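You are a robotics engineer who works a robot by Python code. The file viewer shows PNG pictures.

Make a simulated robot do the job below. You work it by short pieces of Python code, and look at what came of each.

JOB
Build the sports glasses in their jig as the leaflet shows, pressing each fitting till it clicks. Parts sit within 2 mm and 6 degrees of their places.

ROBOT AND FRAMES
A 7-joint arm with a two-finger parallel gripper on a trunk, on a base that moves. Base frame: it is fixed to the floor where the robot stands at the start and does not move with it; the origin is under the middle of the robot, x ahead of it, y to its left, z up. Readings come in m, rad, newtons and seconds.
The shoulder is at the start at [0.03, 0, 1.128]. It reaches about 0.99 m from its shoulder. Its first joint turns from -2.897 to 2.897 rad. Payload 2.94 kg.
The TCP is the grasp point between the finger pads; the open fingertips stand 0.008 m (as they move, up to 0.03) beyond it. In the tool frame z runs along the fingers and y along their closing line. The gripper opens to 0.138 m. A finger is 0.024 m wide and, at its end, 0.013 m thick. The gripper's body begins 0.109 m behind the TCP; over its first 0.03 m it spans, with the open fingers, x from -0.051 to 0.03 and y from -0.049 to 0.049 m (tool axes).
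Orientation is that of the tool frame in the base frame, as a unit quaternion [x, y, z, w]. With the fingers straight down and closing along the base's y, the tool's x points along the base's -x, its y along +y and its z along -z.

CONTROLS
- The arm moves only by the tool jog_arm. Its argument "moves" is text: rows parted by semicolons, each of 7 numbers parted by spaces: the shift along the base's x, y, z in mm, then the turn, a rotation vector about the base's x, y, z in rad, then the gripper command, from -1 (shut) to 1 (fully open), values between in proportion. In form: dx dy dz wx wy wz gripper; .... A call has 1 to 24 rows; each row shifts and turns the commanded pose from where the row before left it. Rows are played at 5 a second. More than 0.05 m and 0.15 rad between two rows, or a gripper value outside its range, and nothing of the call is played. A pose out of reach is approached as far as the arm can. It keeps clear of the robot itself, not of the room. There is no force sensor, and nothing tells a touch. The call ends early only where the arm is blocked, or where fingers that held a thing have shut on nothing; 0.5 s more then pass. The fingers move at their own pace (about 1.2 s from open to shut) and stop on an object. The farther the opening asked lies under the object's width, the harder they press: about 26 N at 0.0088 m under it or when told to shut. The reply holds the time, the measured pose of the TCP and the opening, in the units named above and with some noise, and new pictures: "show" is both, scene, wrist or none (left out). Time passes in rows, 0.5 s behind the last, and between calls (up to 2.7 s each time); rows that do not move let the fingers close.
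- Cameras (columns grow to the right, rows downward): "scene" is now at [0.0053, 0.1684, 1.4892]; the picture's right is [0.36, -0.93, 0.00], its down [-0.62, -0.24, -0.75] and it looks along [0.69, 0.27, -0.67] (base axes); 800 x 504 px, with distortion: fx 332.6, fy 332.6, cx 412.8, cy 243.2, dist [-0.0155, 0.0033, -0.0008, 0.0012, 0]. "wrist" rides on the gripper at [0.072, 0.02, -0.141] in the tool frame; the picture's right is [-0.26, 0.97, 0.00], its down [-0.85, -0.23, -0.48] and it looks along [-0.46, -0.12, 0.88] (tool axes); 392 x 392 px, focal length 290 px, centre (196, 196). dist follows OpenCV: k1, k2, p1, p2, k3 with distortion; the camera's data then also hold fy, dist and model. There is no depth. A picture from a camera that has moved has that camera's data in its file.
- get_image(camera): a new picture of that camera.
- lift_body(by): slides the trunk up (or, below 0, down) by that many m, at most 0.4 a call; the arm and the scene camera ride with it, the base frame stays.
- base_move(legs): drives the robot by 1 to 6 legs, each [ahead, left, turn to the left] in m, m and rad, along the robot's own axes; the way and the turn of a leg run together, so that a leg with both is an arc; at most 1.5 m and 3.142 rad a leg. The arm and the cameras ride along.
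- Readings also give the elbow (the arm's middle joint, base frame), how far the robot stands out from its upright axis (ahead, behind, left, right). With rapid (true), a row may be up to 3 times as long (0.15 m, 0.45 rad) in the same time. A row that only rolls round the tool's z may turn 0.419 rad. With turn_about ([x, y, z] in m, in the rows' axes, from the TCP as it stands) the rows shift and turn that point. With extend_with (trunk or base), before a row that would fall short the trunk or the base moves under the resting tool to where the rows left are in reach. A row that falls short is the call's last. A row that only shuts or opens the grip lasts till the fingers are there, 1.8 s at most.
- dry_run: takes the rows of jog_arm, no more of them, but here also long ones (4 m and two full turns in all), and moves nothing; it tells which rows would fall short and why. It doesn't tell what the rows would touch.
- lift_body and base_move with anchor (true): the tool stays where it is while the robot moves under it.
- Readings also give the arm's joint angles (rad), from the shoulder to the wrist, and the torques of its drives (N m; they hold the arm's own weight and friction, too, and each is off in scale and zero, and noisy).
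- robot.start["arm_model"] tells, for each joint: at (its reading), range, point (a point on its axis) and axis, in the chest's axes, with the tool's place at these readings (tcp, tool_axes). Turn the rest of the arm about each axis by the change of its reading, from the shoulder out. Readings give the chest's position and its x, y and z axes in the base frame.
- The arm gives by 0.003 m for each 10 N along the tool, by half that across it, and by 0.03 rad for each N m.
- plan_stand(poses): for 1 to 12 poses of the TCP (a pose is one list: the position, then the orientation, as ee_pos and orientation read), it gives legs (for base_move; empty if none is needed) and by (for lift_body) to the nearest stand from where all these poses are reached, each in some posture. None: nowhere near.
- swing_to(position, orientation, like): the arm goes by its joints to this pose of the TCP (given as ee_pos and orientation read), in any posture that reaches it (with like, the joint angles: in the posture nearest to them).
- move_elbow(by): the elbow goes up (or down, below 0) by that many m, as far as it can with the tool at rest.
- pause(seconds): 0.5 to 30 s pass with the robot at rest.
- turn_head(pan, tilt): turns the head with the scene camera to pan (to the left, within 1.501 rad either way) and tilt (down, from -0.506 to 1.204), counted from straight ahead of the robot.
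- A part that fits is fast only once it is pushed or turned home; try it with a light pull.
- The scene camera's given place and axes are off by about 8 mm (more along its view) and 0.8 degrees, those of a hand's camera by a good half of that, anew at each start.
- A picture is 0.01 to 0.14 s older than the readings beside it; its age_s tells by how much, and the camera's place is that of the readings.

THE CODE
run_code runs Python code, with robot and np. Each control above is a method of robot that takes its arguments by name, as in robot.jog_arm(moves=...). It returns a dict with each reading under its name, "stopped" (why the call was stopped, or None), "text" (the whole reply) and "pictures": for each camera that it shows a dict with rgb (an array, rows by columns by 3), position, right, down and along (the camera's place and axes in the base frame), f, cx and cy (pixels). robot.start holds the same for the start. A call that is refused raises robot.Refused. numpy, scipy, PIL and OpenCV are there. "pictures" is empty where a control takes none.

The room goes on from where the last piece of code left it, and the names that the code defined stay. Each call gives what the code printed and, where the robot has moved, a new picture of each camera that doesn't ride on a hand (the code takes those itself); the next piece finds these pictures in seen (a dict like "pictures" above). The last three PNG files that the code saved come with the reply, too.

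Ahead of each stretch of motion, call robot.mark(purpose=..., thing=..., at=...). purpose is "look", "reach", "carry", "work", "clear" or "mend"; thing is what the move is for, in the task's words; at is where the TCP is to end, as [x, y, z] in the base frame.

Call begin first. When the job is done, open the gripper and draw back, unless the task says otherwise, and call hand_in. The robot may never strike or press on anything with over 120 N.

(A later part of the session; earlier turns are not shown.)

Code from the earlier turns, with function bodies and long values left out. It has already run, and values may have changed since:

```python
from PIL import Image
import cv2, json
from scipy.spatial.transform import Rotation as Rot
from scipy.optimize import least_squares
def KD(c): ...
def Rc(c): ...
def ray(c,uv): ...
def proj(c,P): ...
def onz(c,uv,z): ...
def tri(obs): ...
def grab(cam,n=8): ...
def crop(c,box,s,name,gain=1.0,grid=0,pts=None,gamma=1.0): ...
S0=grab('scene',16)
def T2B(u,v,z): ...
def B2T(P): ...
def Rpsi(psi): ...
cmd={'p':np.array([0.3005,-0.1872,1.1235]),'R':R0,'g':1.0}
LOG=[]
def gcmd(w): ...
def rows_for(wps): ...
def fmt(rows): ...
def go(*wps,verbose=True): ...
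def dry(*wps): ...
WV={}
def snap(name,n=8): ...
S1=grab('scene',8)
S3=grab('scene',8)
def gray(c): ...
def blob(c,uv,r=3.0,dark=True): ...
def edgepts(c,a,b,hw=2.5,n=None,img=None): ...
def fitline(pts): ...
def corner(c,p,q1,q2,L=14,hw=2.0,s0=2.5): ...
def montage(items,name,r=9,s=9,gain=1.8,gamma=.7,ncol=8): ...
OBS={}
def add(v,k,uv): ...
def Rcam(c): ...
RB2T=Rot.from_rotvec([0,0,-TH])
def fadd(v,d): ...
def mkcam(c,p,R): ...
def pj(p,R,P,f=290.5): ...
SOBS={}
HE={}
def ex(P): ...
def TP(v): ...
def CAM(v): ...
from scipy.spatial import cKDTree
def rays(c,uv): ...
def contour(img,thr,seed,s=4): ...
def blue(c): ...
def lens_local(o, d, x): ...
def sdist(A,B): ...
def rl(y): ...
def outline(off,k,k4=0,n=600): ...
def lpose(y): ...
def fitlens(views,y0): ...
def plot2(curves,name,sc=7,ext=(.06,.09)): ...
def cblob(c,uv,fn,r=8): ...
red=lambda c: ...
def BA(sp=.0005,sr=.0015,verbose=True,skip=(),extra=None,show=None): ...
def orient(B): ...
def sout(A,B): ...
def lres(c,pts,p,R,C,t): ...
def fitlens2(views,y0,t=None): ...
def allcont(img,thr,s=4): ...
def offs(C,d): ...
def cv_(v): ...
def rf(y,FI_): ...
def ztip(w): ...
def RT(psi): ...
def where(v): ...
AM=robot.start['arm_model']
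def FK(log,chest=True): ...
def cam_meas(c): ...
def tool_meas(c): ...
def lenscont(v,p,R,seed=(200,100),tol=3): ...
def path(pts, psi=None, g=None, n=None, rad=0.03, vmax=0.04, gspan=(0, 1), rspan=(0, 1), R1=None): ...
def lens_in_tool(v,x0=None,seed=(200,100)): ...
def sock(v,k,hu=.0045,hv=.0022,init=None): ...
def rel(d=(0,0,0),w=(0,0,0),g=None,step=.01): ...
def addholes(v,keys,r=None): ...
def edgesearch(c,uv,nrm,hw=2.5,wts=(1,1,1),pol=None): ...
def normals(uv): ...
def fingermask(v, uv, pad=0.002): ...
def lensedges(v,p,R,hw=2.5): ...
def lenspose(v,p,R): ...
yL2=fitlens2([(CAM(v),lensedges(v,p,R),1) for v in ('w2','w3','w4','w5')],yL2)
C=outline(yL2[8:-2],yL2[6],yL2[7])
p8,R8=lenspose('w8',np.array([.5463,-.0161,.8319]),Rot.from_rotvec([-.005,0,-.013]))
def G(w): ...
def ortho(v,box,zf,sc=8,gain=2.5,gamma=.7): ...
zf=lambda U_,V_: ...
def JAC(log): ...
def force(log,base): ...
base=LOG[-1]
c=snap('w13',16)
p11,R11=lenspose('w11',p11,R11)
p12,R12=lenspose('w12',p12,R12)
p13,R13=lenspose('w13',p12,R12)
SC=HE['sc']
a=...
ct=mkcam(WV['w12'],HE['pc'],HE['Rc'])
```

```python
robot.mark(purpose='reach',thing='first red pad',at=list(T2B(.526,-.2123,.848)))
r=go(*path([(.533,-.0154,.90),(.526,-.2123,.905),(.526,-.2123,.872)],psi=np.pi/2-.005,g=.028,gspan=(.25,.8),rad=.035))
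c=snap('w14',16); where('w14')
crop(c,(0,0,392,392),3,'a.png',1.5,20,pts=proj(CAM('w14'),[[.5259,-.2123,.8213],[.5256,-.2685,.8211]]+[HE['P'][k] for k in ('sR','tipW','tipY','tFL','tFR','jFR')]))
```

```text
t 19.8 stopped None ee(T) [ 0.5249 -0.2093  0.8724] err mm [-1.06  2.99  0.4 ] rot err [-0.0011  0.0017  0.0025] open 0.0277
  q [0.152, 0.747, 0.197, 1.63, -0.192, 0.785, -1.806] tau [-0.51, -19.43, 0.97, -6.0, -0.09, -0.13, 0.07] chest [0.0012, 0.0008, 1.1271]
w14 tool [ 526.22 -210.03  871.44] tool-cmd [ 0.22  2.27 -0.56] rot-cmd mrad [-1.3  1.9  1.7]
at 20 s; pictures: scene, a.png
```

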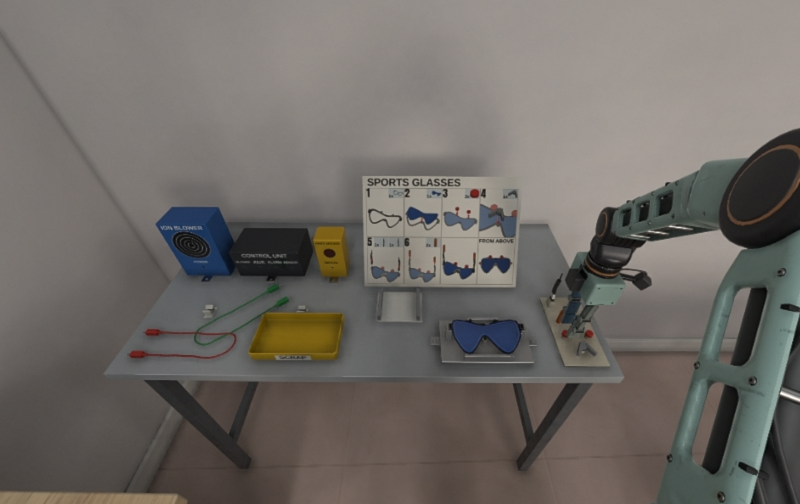

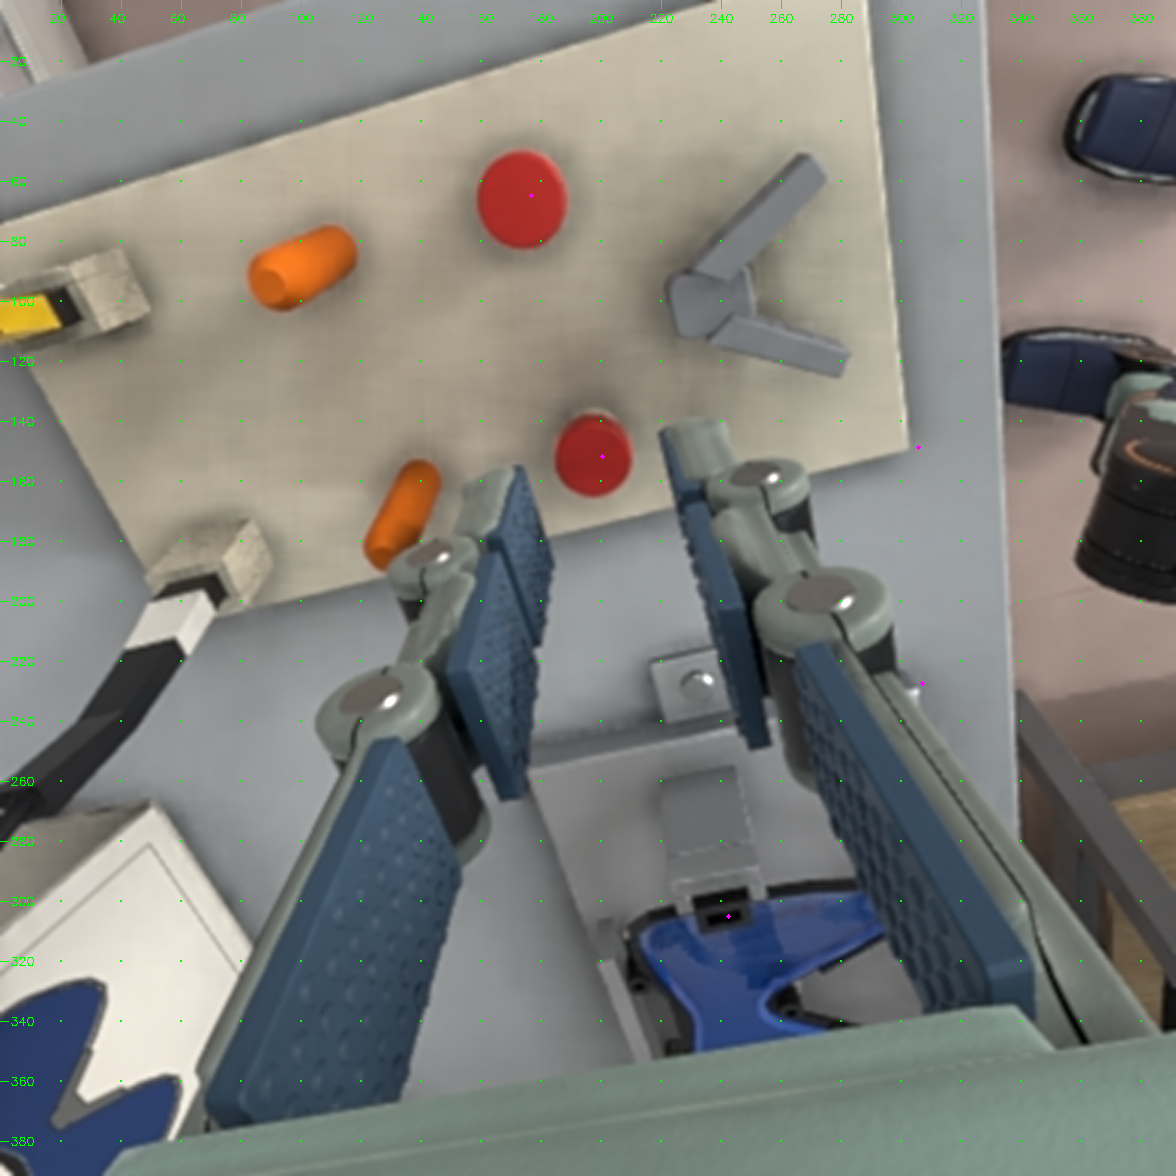

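```python
def rest(s=.5):
    r=robot.pause(seconds=s); rr={k:v for k,v in r.items() if k!='pictures'}; rr['cmd']=dict(cmd); LOG.append(rr); return r
rest(); c=snap('w15',16); where('w15')
for l in LOG[-5:]: print(l['clock'],l['chest position'],l['chest axes'],l['robot x, y, heading'],l['joint angles'],B2T(l['ee_pos']),l['trunk travel left (down, up)'])
for v in ('w14','w15'): print(cblob(WV[v],(197.5,151),red,18),cblob(WV[v],(173,66),red,20),WV[v]['age_s'],cam_meas(WV[v])[0])
crop(c,(150,40,300,175),8,'a.png',1.5,10)
```

```text
w15 tool [ 525.8  -209.97  871.25] tool-cmd [-0.2   2.33 -0.75] rot-cmd mrad [-1.9  2.3  2. ]
15.0 [0.0, -0.0003, 1.1286] [[1.0, 0.0, 0.0001], [0.0, 1.0, 0.0], [-0.0001, 0.0, 1.0]] [-0.0001, 0.0008, 0.002] [-0.197, 0.698, 0.209, 1.791, -0.211, 0.667, -1.419] [ 0.5269 -0.0151  0.8577] [-0.348, 0.106]
16.7 [-0.0006, -0.0002, 1.1274] [[1.0, 0.0, 0.0016], [0.0, 1.0, 0.0005], [-0.0016, -0.0005, 1.0]] [-0.0001, 0.0008, 0.002] [-0.201, 0.723, 0.208, 1.766, -0.218, 0.665, -1.414] [ 0.533  -0.0145  0.8519] [-0.348, 0.106]
17.3 [-0.0011, -0.0002, 1.1291] [[1.0, 0.0, 0.0026], [0.0, 1.0, 0.0009], [-0.0026, -0.0009, 1.0]] [-0.0001, 0.0008, 0.002] [-0.202, 0.724, 0.208, 1.765, -0.22, 0.665, -1.412] [ 0.533  -0.0145  0.8517] [-0.348, 0.106]
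19.8 [0.0012, 0.0008, 1.1271] [[1.0, 0.0, 0.0], [0.0, 1.0, 0.0], [0.0, 0.0, 1.0]] [-0.0001, 0.0008, 0.002] [0.152, 0.747, 0.197, 1.63, -0.192, 0.785, -1.806] [ 0.5249 -0.2093  0.8724] [-0.348, 0.106]
20.3 [0.0012, 0.0008, 1.1271] [[1.0, 0.0, 0.0], [0.0, 1.0, 0.0], [0.0, 0.0, 1.0]] [-0.0001, 0.0008, 0.002] [0.152, 0.747, 0.197, 1.632, -0.194, 0.784, -1.805] [ 0.525  -0.2091  0.8727] [-0.348, 0.106]
[197.5439 151.603 ] [173.7188  65.9691] 0.023 [ 0.5264 -0.2112  0.8711]
[197.5909 151.1175] [173.7961  65.5994] 0.031 [ 0.5264 -0.2111  0.8714]
at 20 s; pictures: scene, a.png
```

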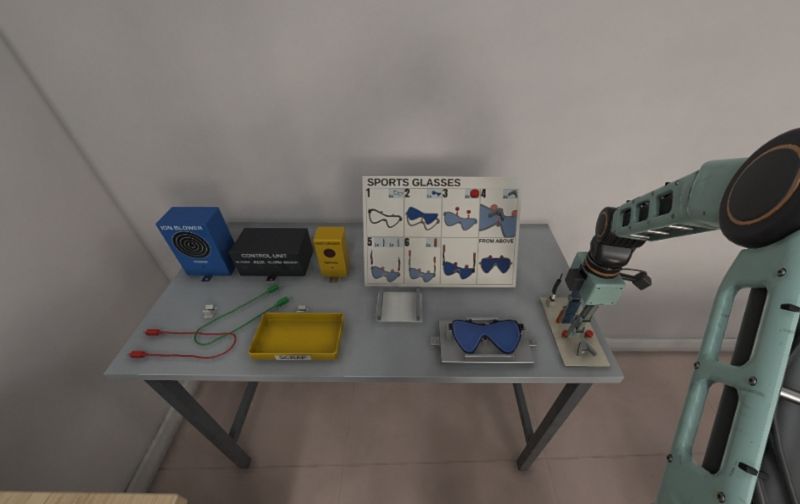

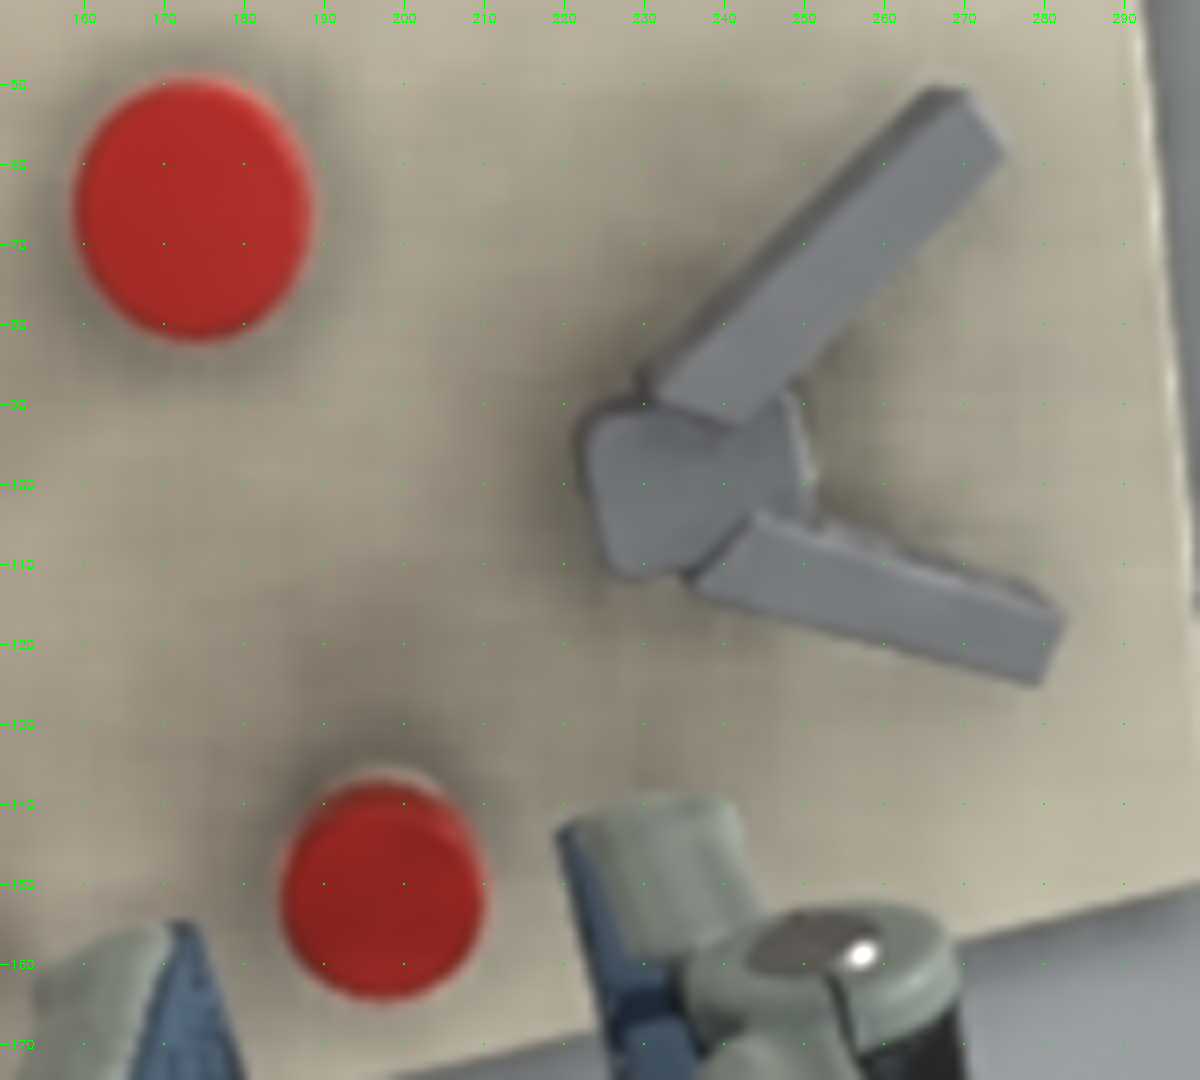

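```python
S4=grab('scene',8); print(S0['position'],S3['position'],S4['position'],S0['along'],S4['along'])
def shift(a,b,box):
    x0,y0,x1,y1=box; A=gray(a)[y0:y1,x0:x1].astype(np.float32);B=gray(b)[y0:y1,x0:x1].astype(np.float32)
    M=np.eye(2,3,dtype=np.float32); cv2.findTransformECC(A,B,M,cv2.MOTION_TRANSLATION,(3,100,1e-6),None,1); return M[:,2]
for bx in [(155,200,240,280),(240,305,350,368),(365,175,520,240),(430,335,450,370),(100,355,200,420),(200,420,270,480)]:
    print(bx,shift(S0,S1,bx),shift(S0,S4,bx))
```

```text
[0.0053 0.1684 1.4892] [0.0051 0.1683 1.4896] [0.0053 0.1684 1.489 ] [ 0.6942  0.2721 -0.6664] [ 0.6942  0.2721 -0.6664]
(155, 200, 240, 280) [0.0196 0.0075] [-0.0504 -0.0521]
(240, 305, 350, 368) [ 0.0668 -0.0058] [-0.0391 -0.0453]
(365, 175, 520, 240) [-0.0038  0.0211] [ 0.0031 -0.1105]
(430, 335, 450, 370) [0.0088 0.0022] [ 0.0059 -0.064 ]
(100, 355, 200, 420) [ 0.0147 -0.0224] [-0.0403 -0.054 ]
(200, 420, 270, 480) [0.0153 0.0167] [-0.0211 -0.007 ]
at 20 s; pictures: none, as the robot has not moved
```

```python
def FK(log):
    q=np.array(log['joint angles'])-np.array(AM['at']); p=np.array(AM['tcp']); R=Rot.from_matrix(np.array(AM['tool_axes']).T)
    for i in range(6,-1,-1):
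        r=Rot.from_rotvec(np.array(AM['axis'][i])/np.linalg.norm(AM['axis'][i])*q[i]); p=r.apply(p-AM['point'][i])+AM['point'][i]; R=r*R
    Rch=Rot.from_matrix(np.array(log['chest axes']).T); pv=np.array([0,0,-.45])
    return B2T(Rch.apply(p-pv)+pv+[0,-.0003,1.1286]),RB2T*Rch*R
c=WV['w15']
add('w15','tFL',corner(c,(303,149),(275,156.5),(299,110),25))
add('w15','sR',blob(c,(240.5,304.5),5))
add('w15','l8',(50,280.3));add('w2','l8',(111,297.5));add('w1','l8',(246.8,285.3))
for k,(a,b,c_,d) in {'rL':((565.6,333.5),(332.4,216),(146.3,215.3),(197.5,151)),'rR':((588.8,333.5),(303.9,230.6),(106,227),(173,66))}.items():
    SOBS[k]=cblob(S0,a,red,7);add('w0',k,cblob(WV['w0'],b,red,8));add('w1',k,cblob(WV['w1'],c_,red,11));add('w15',k,cblob(c,d,red,20))
montage([(v+k,WV[v],uv) for (v,k),uv in OBS.items() if v=='w15' or k=='l8'],'a.png',r=9,gain=1.4,gamma=1,ncol=7)
BA(sp=.0005,sr=.001,extra=ex); SC=HE['sc']
def cylsil(cam,P,r,h,R=None,n=64):
    a=np.linspace(0,2*np.pi,n,endpoint=False); ring=np.c_[r*np.cos(a),r*np.sin(a),0*a]; Q=np.r_[ring,ring-[0,0,h]]
    if R is not None: Q=R.apply(Q)
    uv=proj(cam,P+Q); H=cv2.convexHull(uv.astype(np.float32),returnPoints=False)[:,0]; return uv[H]
def polyd(pts,H):
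    E=np.roll(H,-1,0)-H; ok=np.linalg.norm(E,axis=1)>1e-6; N=np.c_[E[:,1],-E[:,0]][ok]*orient(H); N/=np.linalg.norm(N,axis=1)[:,None]
    return (pts@N.T-(H[ok]*N).sum(1)).max(1)
def resample(H,step=1.):
    Hc=np.r_[H,H[:1]]; s=np.r_[0,np.cumsum(np.linalg.norm(np.diff(Hc,axis=0),axis=1)+1e-9)]; t=np.linspace(0,s[-1],max(8,int(s[-1]/step)),endpoint=False)
    return np.c_[np.interp(t,s,Hc[:,0]),np.interp(t,s,Hc[:,1])]
def fitpad(views,x0,fixrh=False,pol=(0,1,.5)):
    x=np.array(x0,float)
    for it in range(3):
        D=[]
        for v in views:
            uv=resample(cylsil(CAM(v),x[:3],x[3],x[4])); k,g=edgesearch(WV[v],uv,normals(uv),2.5,pol=pol); D.append((CAM(v),k[(g>6)&~fingermask(v,k,.0005)]))
        s=least_squares(lambda y: np.concatenate([polyd(k,cylsil(c,y[:3],y[3],y[4])) for c,k in D]+[(y[3:]-x0[3:])*(1e5 if fixrh else 0)]),x,x_scale=.001,loss='cauchy',f_scale=.4,diff_step=1e-6); x=s.x
    print('pad top',(x*1000).round(2),np.median(abs(s.fun)).round(2)); return x
padL=fitpad(['w0','w1','w15'],np.r_[HE['P']['rL']+[0,0,.003],.008,.006]);padR=fitpad(['w0','w1','w15'],np.r_[HE['P']['rR']+[0,0,.003],.008,.006])
where('w15')
```

```text
cost 33.74089902237972 HE [-2.4396 -4.2362  3.0974 -4.3074 -0.1533 -2.9983] sd [0.3262 0.2412 0.8216 1.5307 1.1642 0.8294] scene [ 2.4775  3.6807  9.2475 18.6054 10.4061  1.0844]
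w0 [ 0.23 -0.02  0.21  0.06 -0.65 -0.17]  ee- [-0.25 -0.   -0.6 ]  cmd- [ 0.06 -0.02 -0.3 ]
w1 [ 0.08 -0.   -0.09  0.14  0.04  0.14]  ee- [-0.71  0.9  -0.18]  cmd- [ 0.69 -0.48  0.82]
w2 [ 0.09  0.03 -0.26 -0.1   0.59 -0.15]  ee- [-0.72  0.43 -0.44]  cmd- [-2.36 -0.64 -1.64]
w3 [ 0.47 -0.3   0.26  0.03 -0.49 -0.02]  ee- [ 0.23 -0.01  0.09]  cmd- [ 1.28 -0.53  0.29]
w4 [ 0.08 -0.25 -0.04 -0.15 -0.07 -0.08]  ee- [-0.16  0.63  0.51]  cmd- [ 0.63 -0.22 -1.99]
w5 [ 0.28  0.3   0.5  -0.08 -0.01 -0.  ]  ee- [-0.55 -0.16 -0.1 ]  cmd- [-0.48  1.4  -0.5 ]
w7 [ 0.1  -0.21  0.16  0.07  0.    0.27]  ee- [0.53 0.92 0.05]  cmd- [ 0.34 -1.21 -1.35]
w8 [-0.25  0.2  -0.42 -0.1   0.37  0.56]  ee- [0.18 0.46 0.54]  cmd- [ 0.05 -0.55 -0.86]
w9 [-0.08  0.38 -0.57 -0.06  0.23  0.09]  ee- [0.15 0.22 1.38]  cmd- [ 1.15 -0.36  0.08]
w10 [-0.55  0.17 -0.13 -0.08 -0.04  0.91]  ee- [0.18 0.17 1.22]  cmd- [ 0.02 -0.01 -2.18]
w11 [ 0.06  0.23 -0.17  0.04  0.02 -0.68]  ee- [-0.25  0.39  0.5 ]  cmd- [ 0.44 -0.1  -0.  ]
w12 [-0.33 -0.13  0.25 -0.   -0.13 -0.28]  ee- [ 0.09  0.87 -0.33]  cmd- [ 0.04 -0.05 -7.23]
w13 [-0.47 -0.21  0.11 -0.03 -0.16 -0.48]  ee- [ 0.15  0.84 -0.5 ]  cmd- [  0.11  -0.07 -12.7 ]
w15 [ 0.22 -0.18  0.14 -0.01 -0.14 -0.08]  ee- [-0.1   1.38  0.41]  cmd- [ 0.89 -1.8  -0.29]
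hL [557.79  14.56 831.37] [0.27 0.3  0.94]
hN [513.77 -15.31 827.56] [0.2  0.26 0.93]
hR [557.48 -45.5  831.32] [0.24 0.25 0.94]
jBL [573.04  88.58 811.39] [0.56 0.63 1.41]
jFL [459.37  89.84 808.96] [0.32 0.58 1.5 ]
jFR [ 457.87 -119.84  808.96] [0.44 0.57 1.46]
rL [ 526.7  -212.76  820.12] [0.43 0.44 1.19]
rR [ 526.36 -268.73  820.25] [0.46 0.45 1.31]
sL [524.74  66.28 855.41] [0.21 0.35 0.89]
sR [523.79 -96.93 855.39] [0.22 0.25 0.89]
tBL [ 647.63 -188.25  808.14] [2.18 0.8  2.41]
tFL [ 451.96 -188.26  803.6 ] [0.4  0.43 1.1 ]
tFR [ 450.9  -292.05  803.58] [0.7  0.76 1.34]
tipW [ 626.8  -206.68  922.52] [1.44 0.67 1.41]
tipY [ 626.06 -274.63  922.53] [1.44 0.9  1.4 ]
finger [11.9426 11.3997  0.4436  1.8054 32.6191] [(0.1379, np.float64(7.92)), (0.0994, np.float64(22.52)), (0.0523, np.float64(29.34))]
big res [(('w3', 'l67'), array([0.2, 0.9])), (('S', 'jBL'), array([0.2, 0.8]))]
pad top [ 527.01 -212.46  822.29    8.61    6.82] 0.11
pad top [ 526.67 -268.36  822.06    8.7     5.92] 0.1
w15 tool [ 525.11 -210.5   872.29] tool-cmd [-0.89  1.8   0.29] rot-cmd mrad [-1.9  2.1  1.9]
at 20 s; pictures: a.png
```

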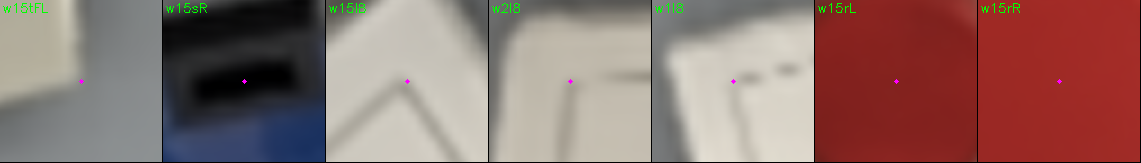

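```python
r=go(*path([(.5274,-.2141,.858),(.5274,-.2141,.8467)],n=4,g=.024,rad=.005),G(.008))
c=snap('w16',16); where('w16')
crop(c,(0,0,392,392),3,'a.png',1.5,20,pts=proj(CAM('w16'),[HE['P'][k] for k in ('rL','rR','sR','tFL','l8')]))
```

```text
t 21.8 stopped None ee(T) [ 0.5265 -0.2146  0.8465] err mm [-0.88 -0.54 -0.2 ] rot err [-0.0011  0.0017  0.0025] open 0.0176
  q [0.15, 0.799, 0.19, 1.62, -0.204, 0.745, -1.803] tau [-0.22, -19.16, 1.13, -5.92, 0.0, -0.04, -0.01] chest [0.0012, 0.0008, 1.1271]
w16 tool [ 526.57 -213.78  846.98] tool-cmd [-0.83  0.32  0.28] rot-cmd mrad [-1.2  2.7  2.4]
at 22 s; pictures: scene, a.png
```

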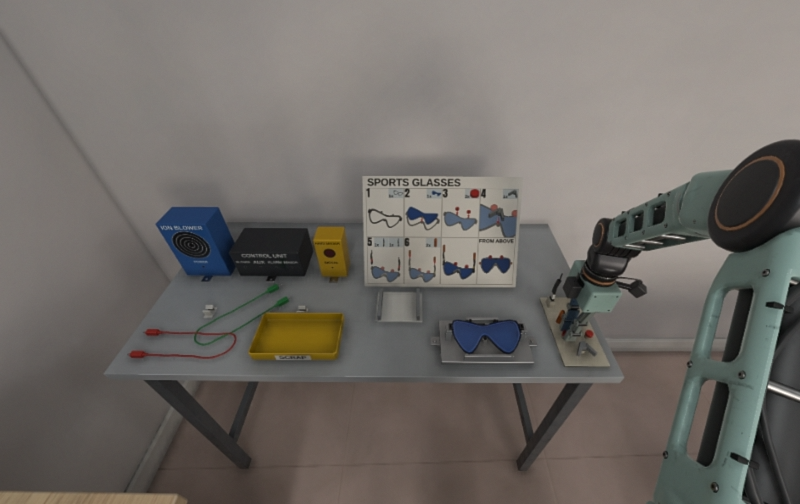

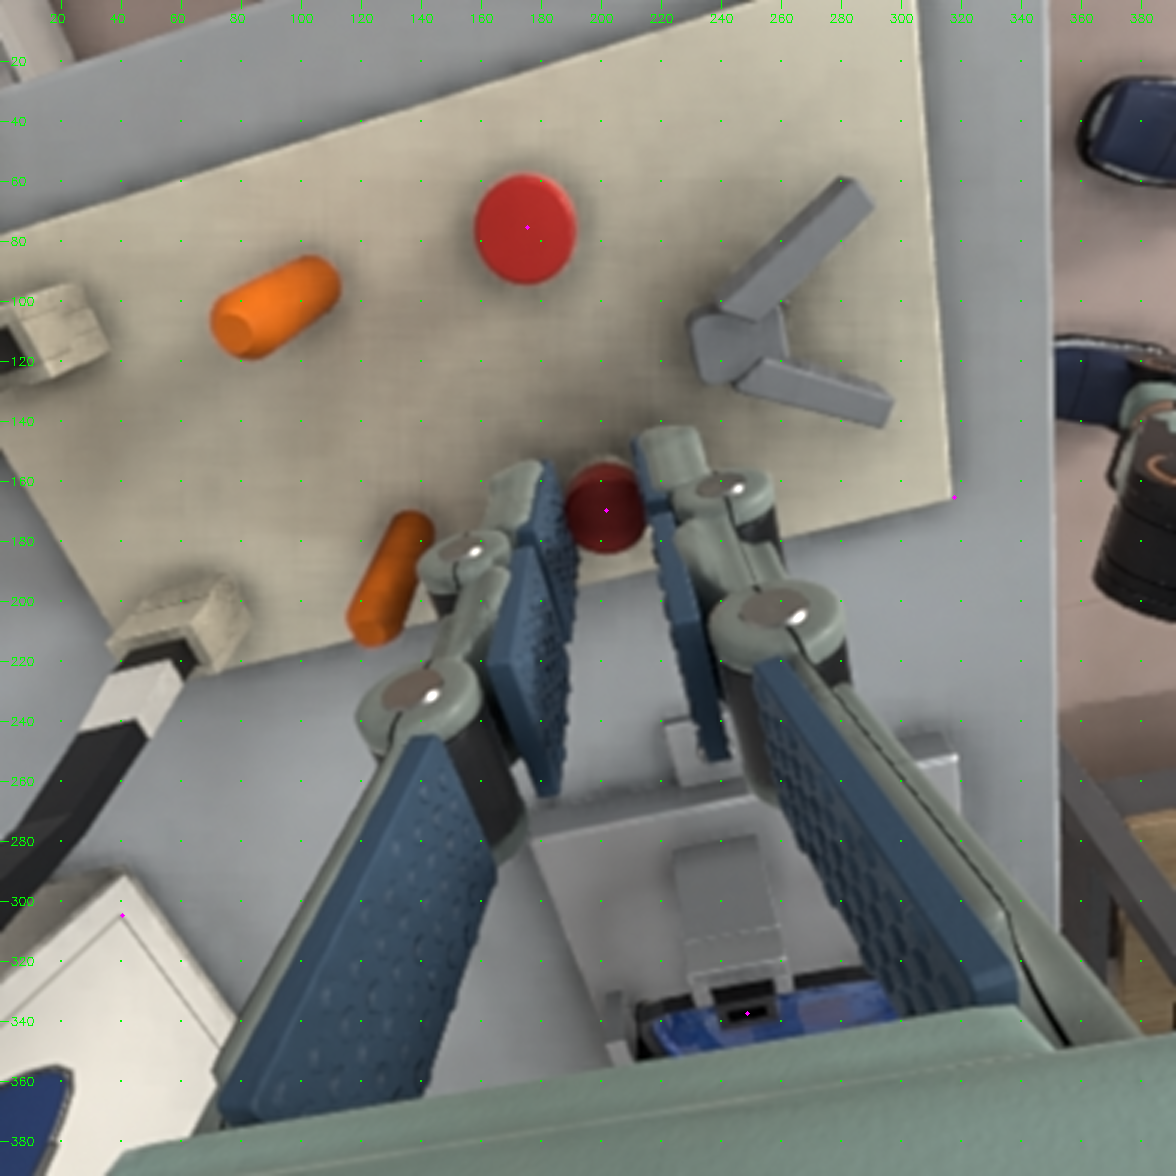

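```python
def addtray(v,keys):
    c=WV[v]; cam=CAM(v); P=HE['P']
    for k in keys:
        uv=proj(cam,P[k])[0]
        if k[0]=='r': u2=cblob(c,uv,red,290*.013/np.linalg.norm(P[k]-cam['position']))
        elif k=='tFL': u2=corner(c,uv,proj(cam,P[k]+[.02,0,0])[0],proj(cam,P[k]+[0,-.02,0])[0],25,hw=2.8)
        elif k=='sR': u2=blob(c,uv,5.5)
        print(k,(u2-uv).round(2)); add(v,k,u2)
addtray('w16',['rR','tFL','sR']); add('w15','l8',(49.5,280.8))
BA(sp=.0005,sr=.001,extra=ex,verbose=False)
padR=fitpad(['w0','w1','w15','w16'],padR); padL=fitpad(['w0','w1','w15'],padL)
pt,Rt=where('w16'); print('pad top in tool',Rt.inv().apply(padL[:3]-pt)*1000)
robot.mark(purpose='carry',thing='first red pad',at=list(T2B(.5578,.0146,.862)))
r=go(*path([(.5274,-.2141,.915),(.5578,.0133,.915),(.5578,.0133,.886)],rad=[.04,.025]))
c=snap('w17',16); where('w17')
crop(c,(0,0,392,392),3,'a.png',1.8,20,gamma=.8,pts=proj(CAM('w17'),[HE['P'][k] for k in ('hN','hL','hR','sL','sR','jBL')]))
S5=grab('scene',8); crop(S5,(435,270,535,360),10,'b.png',1.6)
```

```text
rR [-0.22  0.45]
tFL [-0.51  0.45]
sR [0.11 0.17]
pad top [ 526.78 -268.27  822.02    8.72    5.75] 0.11
pad top [ 527.05 -212.42  822.37    8.6     6.83] 0.11
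w16 tool [ 526.53 -213.92  846.96] tool-cmd [-0.87  0.18  0.26] rot-cmd mrad [-1.2  2.8  2.2]
pad top in tool [-1.5316 -0.5785 24.5826]
t 24.5 stopped None ee(T) [0.5574 0.0123 0.8863] err mm [-0.43 -0.96  0.3 ] rot err [0.0066 0.0045 0.0025] open 0.0176
  q [-0.234, 0.714, 0.244, 1.653, -0.216, 0.803, -1.365] tau [0.46, -18.17, 1.23, -5.86, 0.02, -0.08, -0.04] chest [0.0012, 0.0007, 1.1271]
w17 tool [557.32  11.99 886.25] tool-cmd [-0.48 -1.31  0.25] rot-cmd mrad [4.9 2.5 1.6]
at 24 s; pictures: scene, a.png, b.png
```

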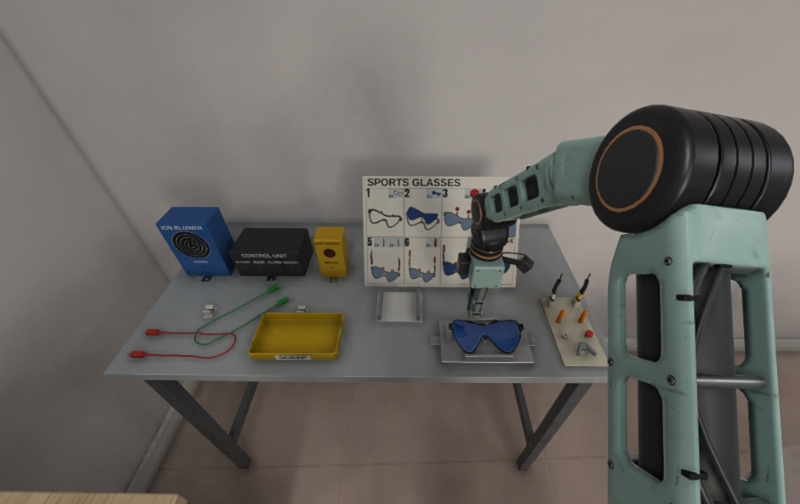

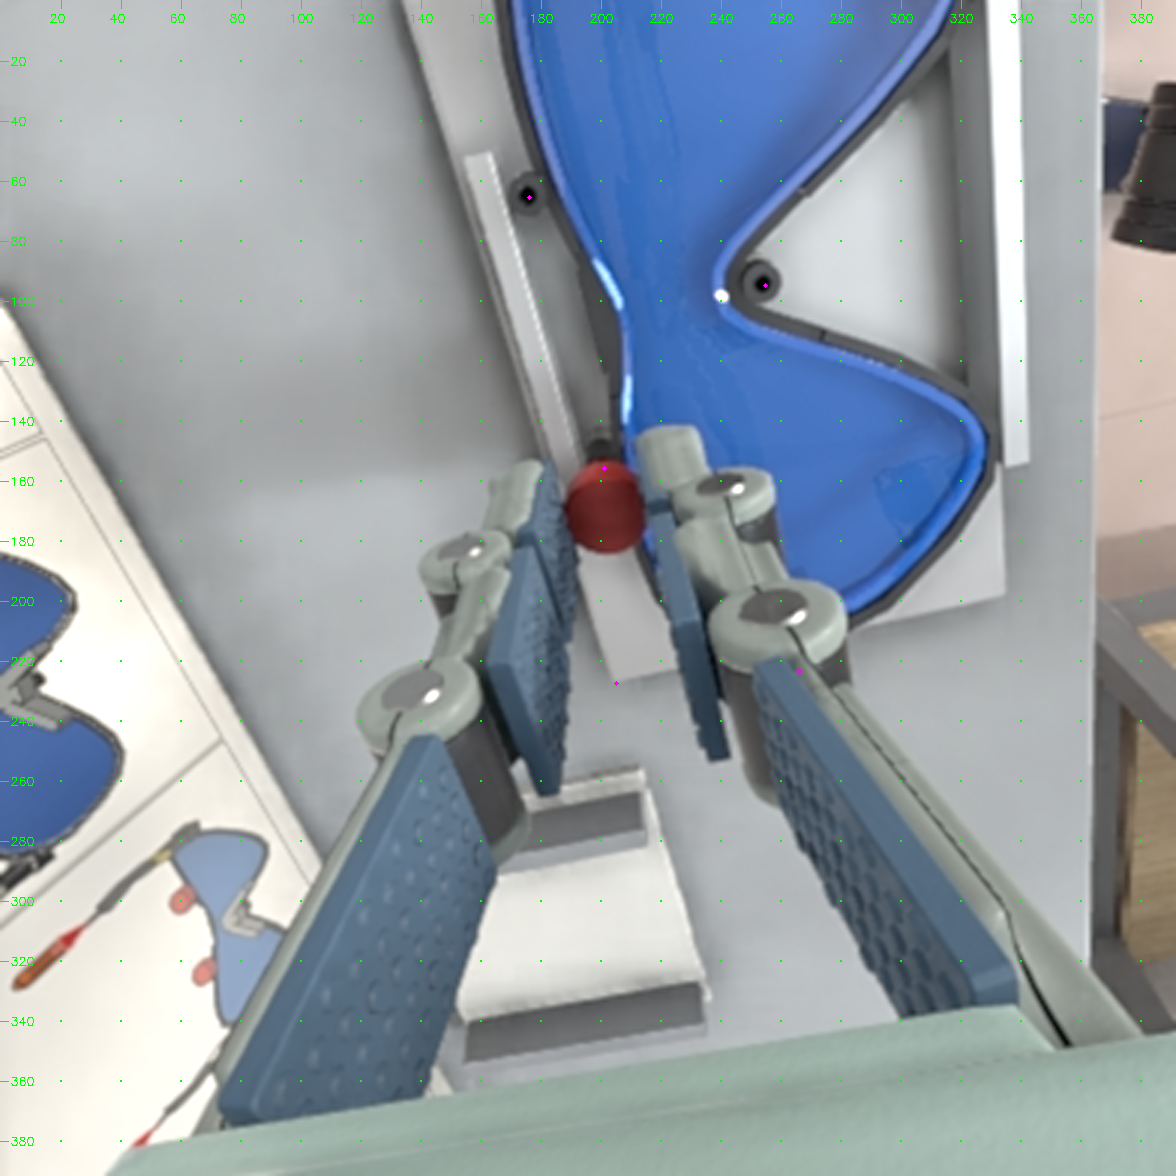

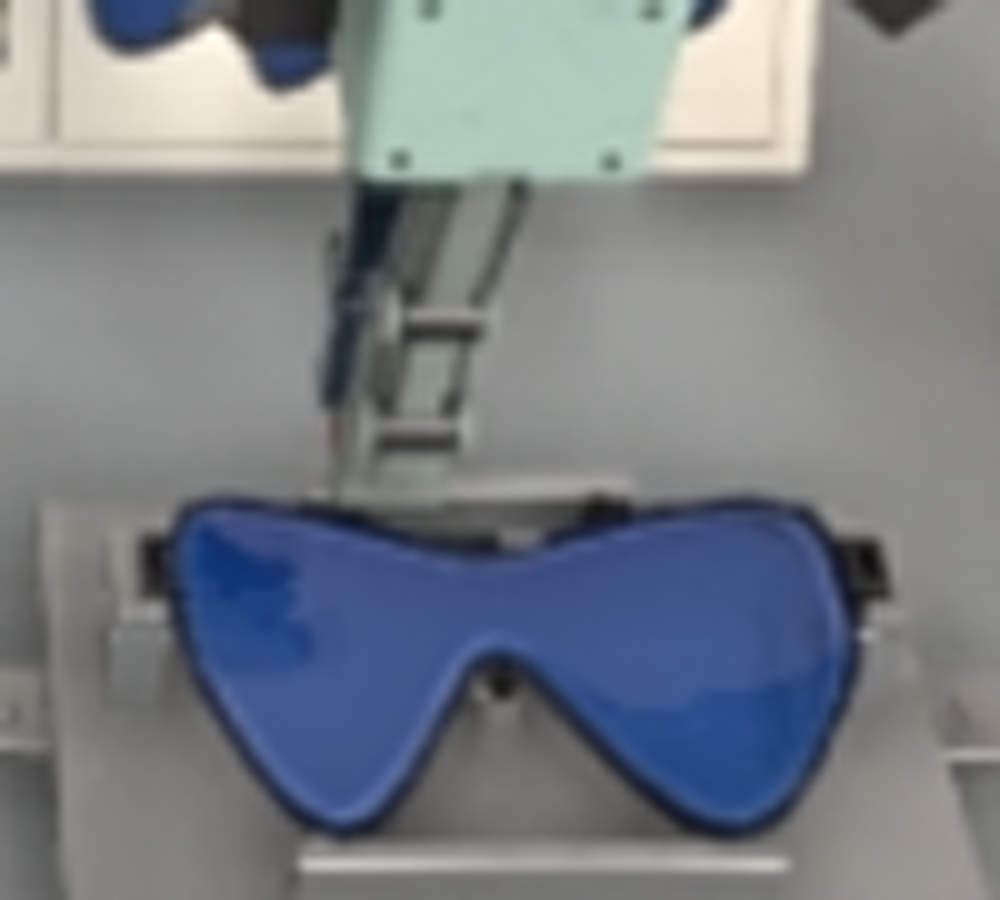

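```python
def addjig(v,keys):
    c=WV[v]; cam=CAM(v); P=HE['P']
    for k in keys:
        uv=proj(cam,P[k])[0]
        if k[0] in 'hs': addholes(v,[k]); continue
        if k[:2] in('l6','l7') and k!='l67': u2=cblob(c,uv,red,290*.008/np.linalg.norm(P[k]-cam['position']))
        elif k[0]=='j':
            su=1 if k[1]=='F' else -1; sv=-1 if k[2]=='L' else 1
            u2=corner(c,uv,proj(cam,P[k]+[.015*su,0,0])[0],proj(cam,P[k]+[0,.018*sv,0])[0],20,hw=2.5)
        print(k,(u2-uv).round(2)); add(v,k,u2)
def loc(v,sp=.0006,sr=.001):
    p0,R0_=tool_meas(WV[v]); ks=[k for (vv,k) in OBS if vv==v and k in HE['P']]; P=np.array([HE['P'][k] for k in ks]); UV=np.array([OBS[(v,k)] for k in ks]); sg=np.array([.2 if k[0] in 'hs' else .5 for k in ks])[:,None]
    def r(x):
        R=Rot.from_rotvec(x[3:])*R0_; return np.r_[((pj(p0+x[:3]+R.apply(HE['pc']),R*HE['Rc'],P)-UV)/sg).ravel(),x[:3]/sp,x[3:]/sr]
    s=least_squares(r,np.zeros(6),x_scale=.001,loss='soft_l1',f_scale=2); HE['tp'][v]=(p0+s.x[:3],Rot.from_rotvec(s.x[3:])*R0_)
    print('loc',(s.x*1000).round(2),'res',dict(zip(ks,(s.fun[:-6].reshape(-1,2)*sg).round(1).tolist()))); return where(v)
def pad_in_tool(v,x0,r=.0086,h=.0068):
    cam=mkcam(WV[v],HE['pc'],HE['Rc']); x=np.array(x0[:2]); a=WV[v]['rgbf']; cc={'rgbf':np.repeat((200*a[...,0]/(a.sum(2)+8))[...,None],3,2)}
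    for it in range(3):
        uv=resample(cylsil(cam,np.r_[x[:2],x0[2]],r,-h),.7); k,g=edgesearch(cc,uv,normals(uv),2.5,pol=(-1,0,0)); k=k[g>3]
        s=least_squares(lambda y: polyd(k,cylsil(cam,np.r_[y[:2],x0[2]],r,-h))-y[2],np.r_[x[:2],0],x_scale=[.001,.001,1],loss='cauchy',f_scale=.4); x=s.x
    print('pad in tool',(x[:2]*1000).round(2),x[2].round(2),np.median(abs(s.fun)).round(2)); return np.r_[x[:2],x0[2]]
addjig('w17',['hR','hN','jBL','jFL','l6R','l6L']); pt,Rt=loc('w17')
pad_in_tool('w16',[-.0015,-.0005,.0246]); pin=pad_in_tool('w17',[-.0015,-.0005,.0246])
print('peg - hole',(pt+Rt.apply(pin+[0,0,.012])-HE['P']['hL'])*1000)
lenspose('w17',p13,R13)
cam=mkcam(WV['w17'],HE['pc'],HE['Rc'])
crop(WV['w17'],(170,135,235,200),14,'a.png',2.5,5,gamma=.7,pts=resample(cylsil(cam,pin,.0086,-.0068),3))
```

```text
hR [-0.43 -0.53]
hN [-0.66 -0.33]
jBL [-1.04 -0.31]
jFL [0.12 0.13]
l6R [-0.79 -0.03]
l6L [-0.78 -0.02]
loc [-0.29  0.36 -0.13 -0.19  0.1   0.53] res {'hR': [-0.2, 0.1], 'hN': [0.2, -0.0], 'jBL': [0.6, 0.2], 'jFL': [-0.5, -0.3], 'l6R': [0.1, -0.1], 'l6L': [0.1, -0.1]}
w17 tool [557.03  12.35 886.12] tool-cmd [-0.77 -0.95  0.12] rot-cmd mrad [4.7 2.6 2.1]
pad in tool [-1.23 -0.02] -0.39 0.16
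pad in tool [-1.95 -0.39] -1.35 0.29
peg - hole [-0.4563 -0.0838 18.0925]
w17 lens [545.3 -16.9 830.2 -66.3  -2.7  -6.5] mid [512.3 -16.7 830.1] 0.19 176
at 24 s; pictures: a.png
```

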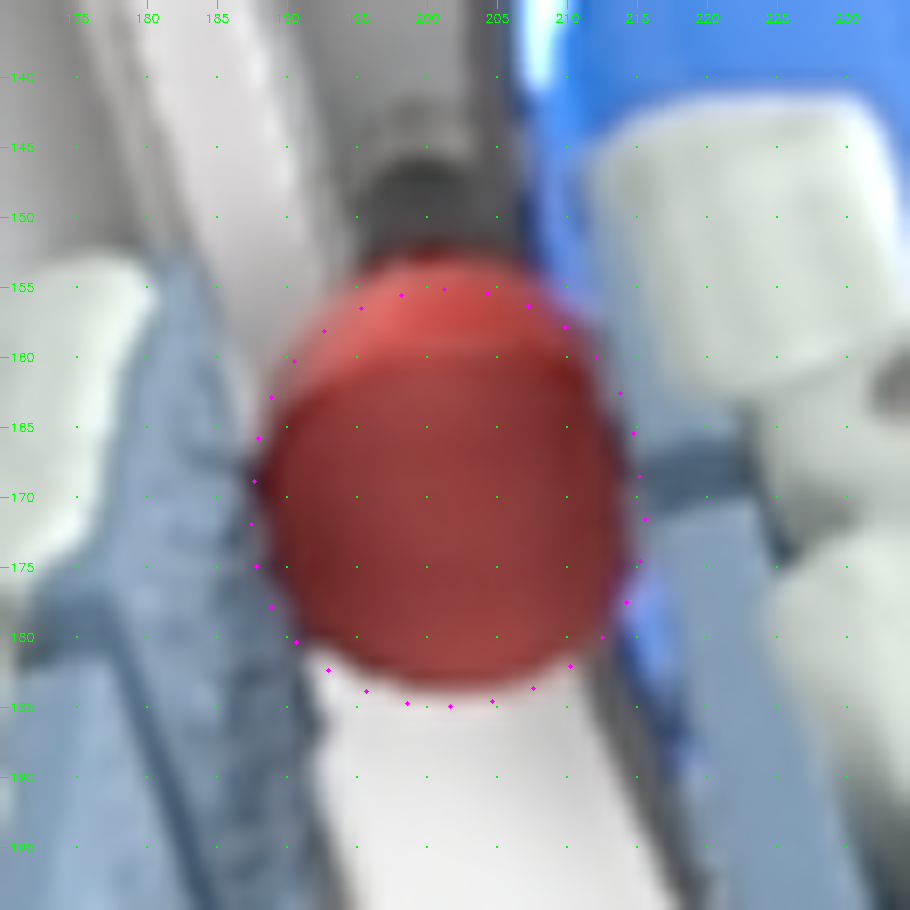

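```python
def side(vs,box,s,name,gain=2.5,gamma=.7,grid=5,pts=None):
    ims=[]
    for i,v in enumerate(vs):
        crop(WV[v],box,s,'/tmp/t.bmp',gain[i] if np.ndim(gain) else gain,grid,gamma=gamma,pts=None if pts is None else pts[i]); ims.append(np.array(Image.open('/tmp/t.bmp')))
    Image.fromarray(np.hstack(ims)).save(name)
side(['w16','w17'],(178,143,225,192),14,'a.png',gain=[3.5,2.5])
crop(WV['w17'],(160,0,345,215),6,'b.png',2.5,20,gamma=.7,pts=proj(CAM('w17'),p13+R13.apply(C[::6])))
crop(WV['w1'],(92,200,162,240),16,'c.png',1.8,5)
```

```text
at 24 s; pictures: a.png, b.png, c.png
```

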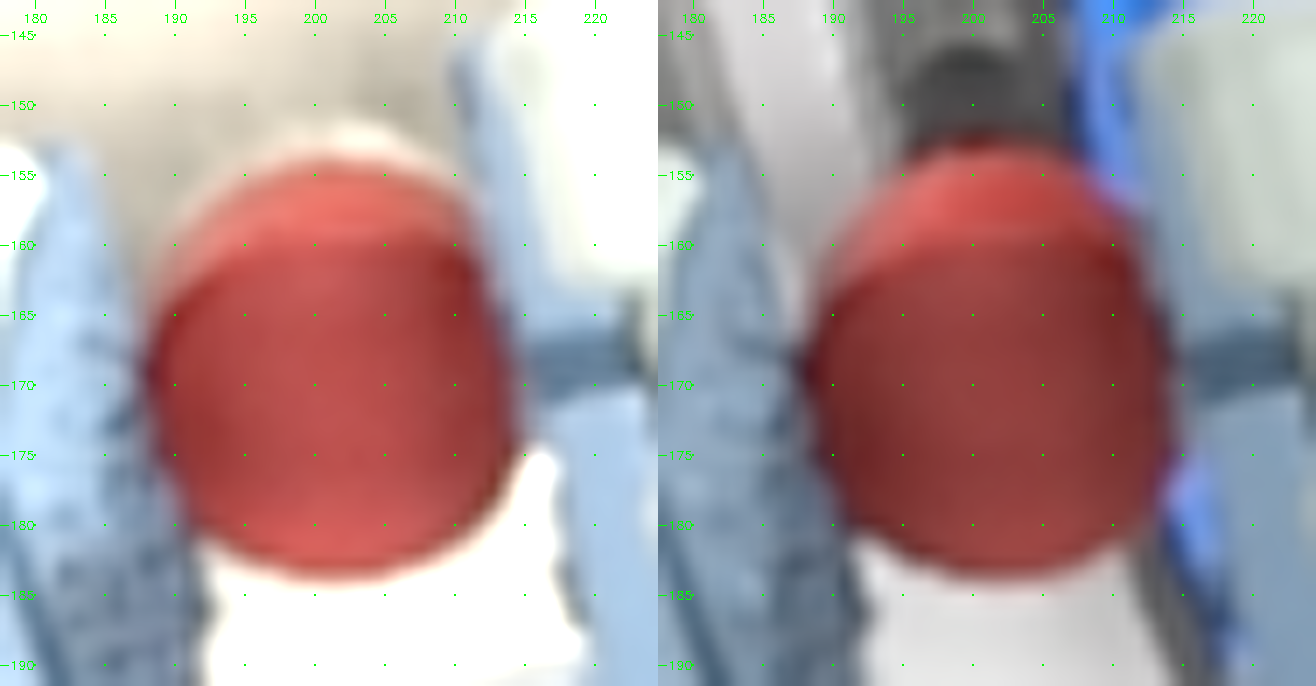

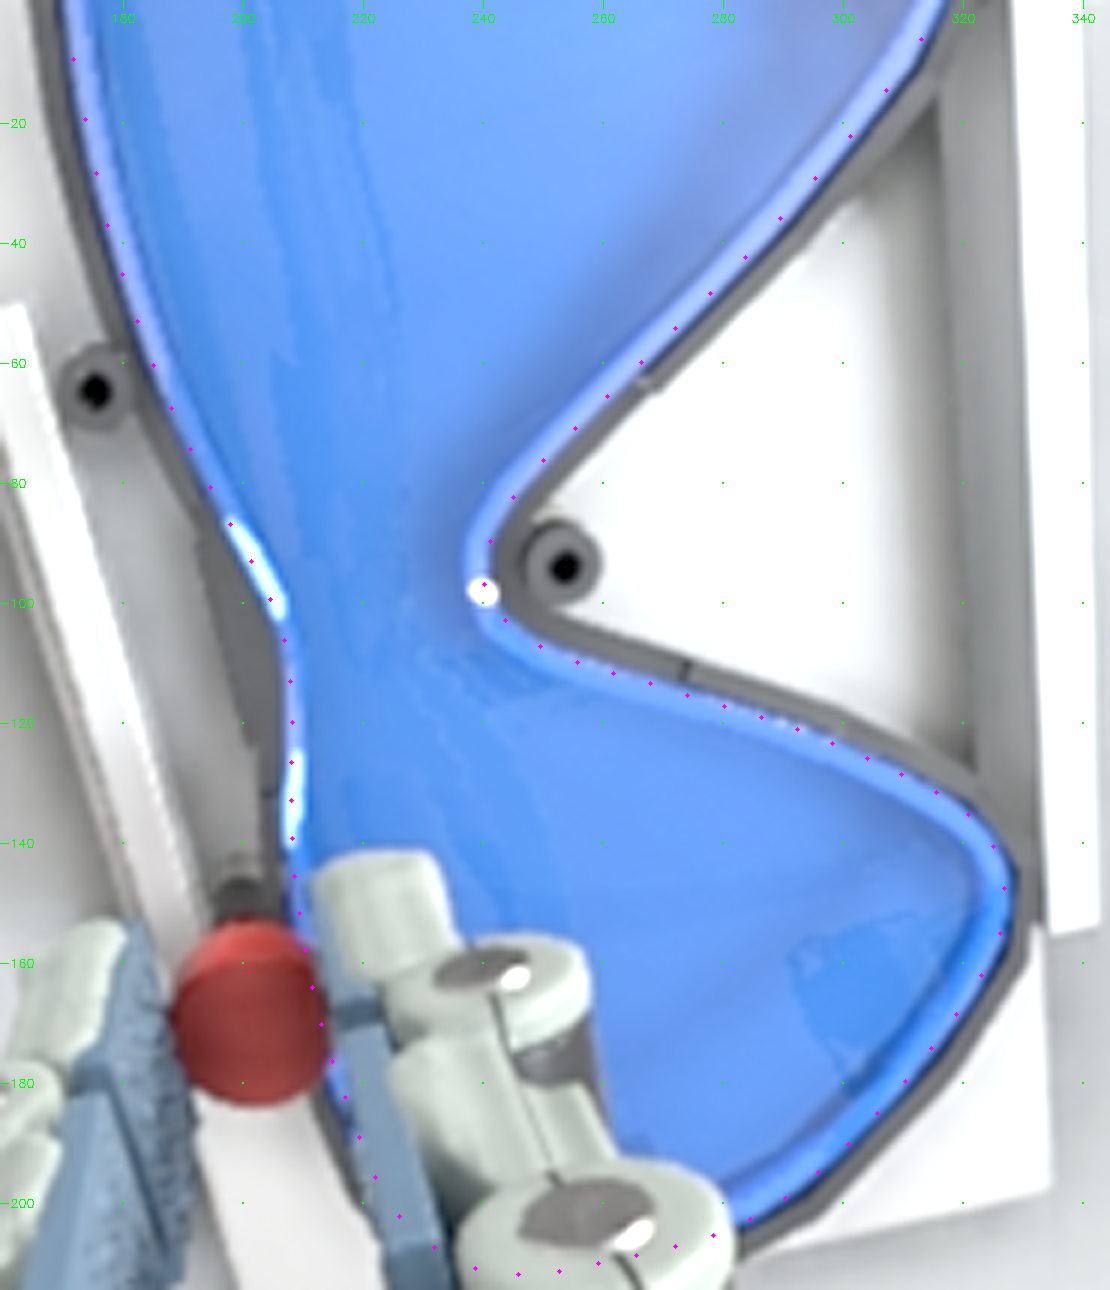

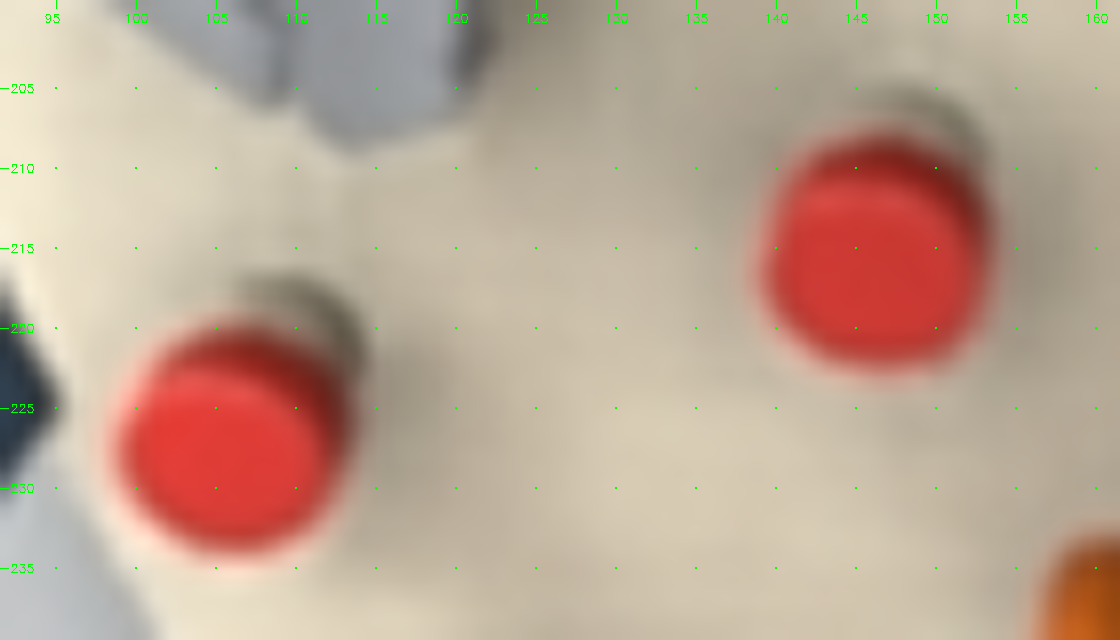

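```python
def lin(c):
    if 'lin' not in c: c['lin']={'rgbf':100*(c['rgbf']/100)**2.2}
    return c['lin']
def lensedges(v,p,R,hw=2.2):
    uv=proj(CAM(v),p+R.apply(C)); N=normals(uv); a=lin(WV[v])['rgbf']; Y=a@[.3,.59,.11]
    k,g=edgesearch({'rgbf':np.repeat(Y[...,None],3,2)},uv[::2],N[::2],hw); return k[(g>5)&~fingermask(v,k,.0015)]
p,R=lpose(yL2)
yL2=fitlens2([(CAM(v),lensedges(v,p,R),1) for v in ('w2','w3','w4','w5')],yL2); C=outline(yL2[8:-2],yL2[6],yL2[7]); print(C.max(0),C.min(0),C[300])
def lenspose2(v,p,R,sel=None):
    for it in range(2):
        k=lensedges(v,p,R); cam=CAM(v)
        if sel is not None:
            i=cKDTree(proj(cam,p+R.apply(C))).query(k)[1]; k=k[sel(C[i])]
        s=least_squares(lambda x: np.r_[lres(cam,k,x[:3],Rot.from_rotvec(x[3:6]),C,yL2[-2])-x[6]],np.r_[p,R.as_rotvec(),0],x_scale=[.001]*6+[.3],loss='cauchy',f_scale=.4)
        p,R=s.x[:3],Rot.from_rotvec(s.x[3:6])
    print(v,'lens',(s.x[:6]*1000).round(1),s.x[6].round(2),'mid',((p+R.apply([-.033,0,0]))*1000).round(1),np.median(abs(s.fun)).round(2),len(k)); return p,R
for v in ('w8','w11','w12','w13','w17'): lenspose2(v,p8 if v=='w8' else p13,R13)
zf=lambda U_,V_: .8255+yL2[6]*(V_+.0154)**2+yL2[7]*(V_+.0154)**4
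bx=(.465,.565,-.075,-.005)
Image.fromarray(np.hstack([ortho(v,bx,zf,sc=8,gain=2.8) for v in ('w11','w13','w17')])).save('a.png')
```

```text
[  0.6569   0.1889   0.8174  -0.0085  -0.0071  -0.0021   3.0956 161.9787] [0.0003 0.0105] 0.592276300019382
[0.0061 0.0757 0.0231] [-0.0739 -0.0757  0.    ] [-0.0231  0.      0.    ]
w8 lens [546.6 -15.8 831.1 -12.1   8.3  -9.6] 0.59 mid [513.6 -15.5 831.4] 0.18 169
w11 lens [545.7 -15.3 823.7  -8.5  -6.   -4.6] 0.4 mid [512.7 -15.1 823.5] 0.13 200
w12 lens [545.5 -15.1 823.5  -4.3   4.3  -0.8] 0.23 mid [512.5 -15.1 823.6] 0.14 189
w13 lens [545.5 -15.1 823.6  -4.4   4.5  -0.6] 0.24 mid [512.5 -15.1 823.7] 0.13 189
w17 lens [545.3 -15.1 820.8   0.5  61.4   1.7] 0.31 mid [512.4 -15.1 822.9] 0.12 173
at 24 s; pictures: a.png
```

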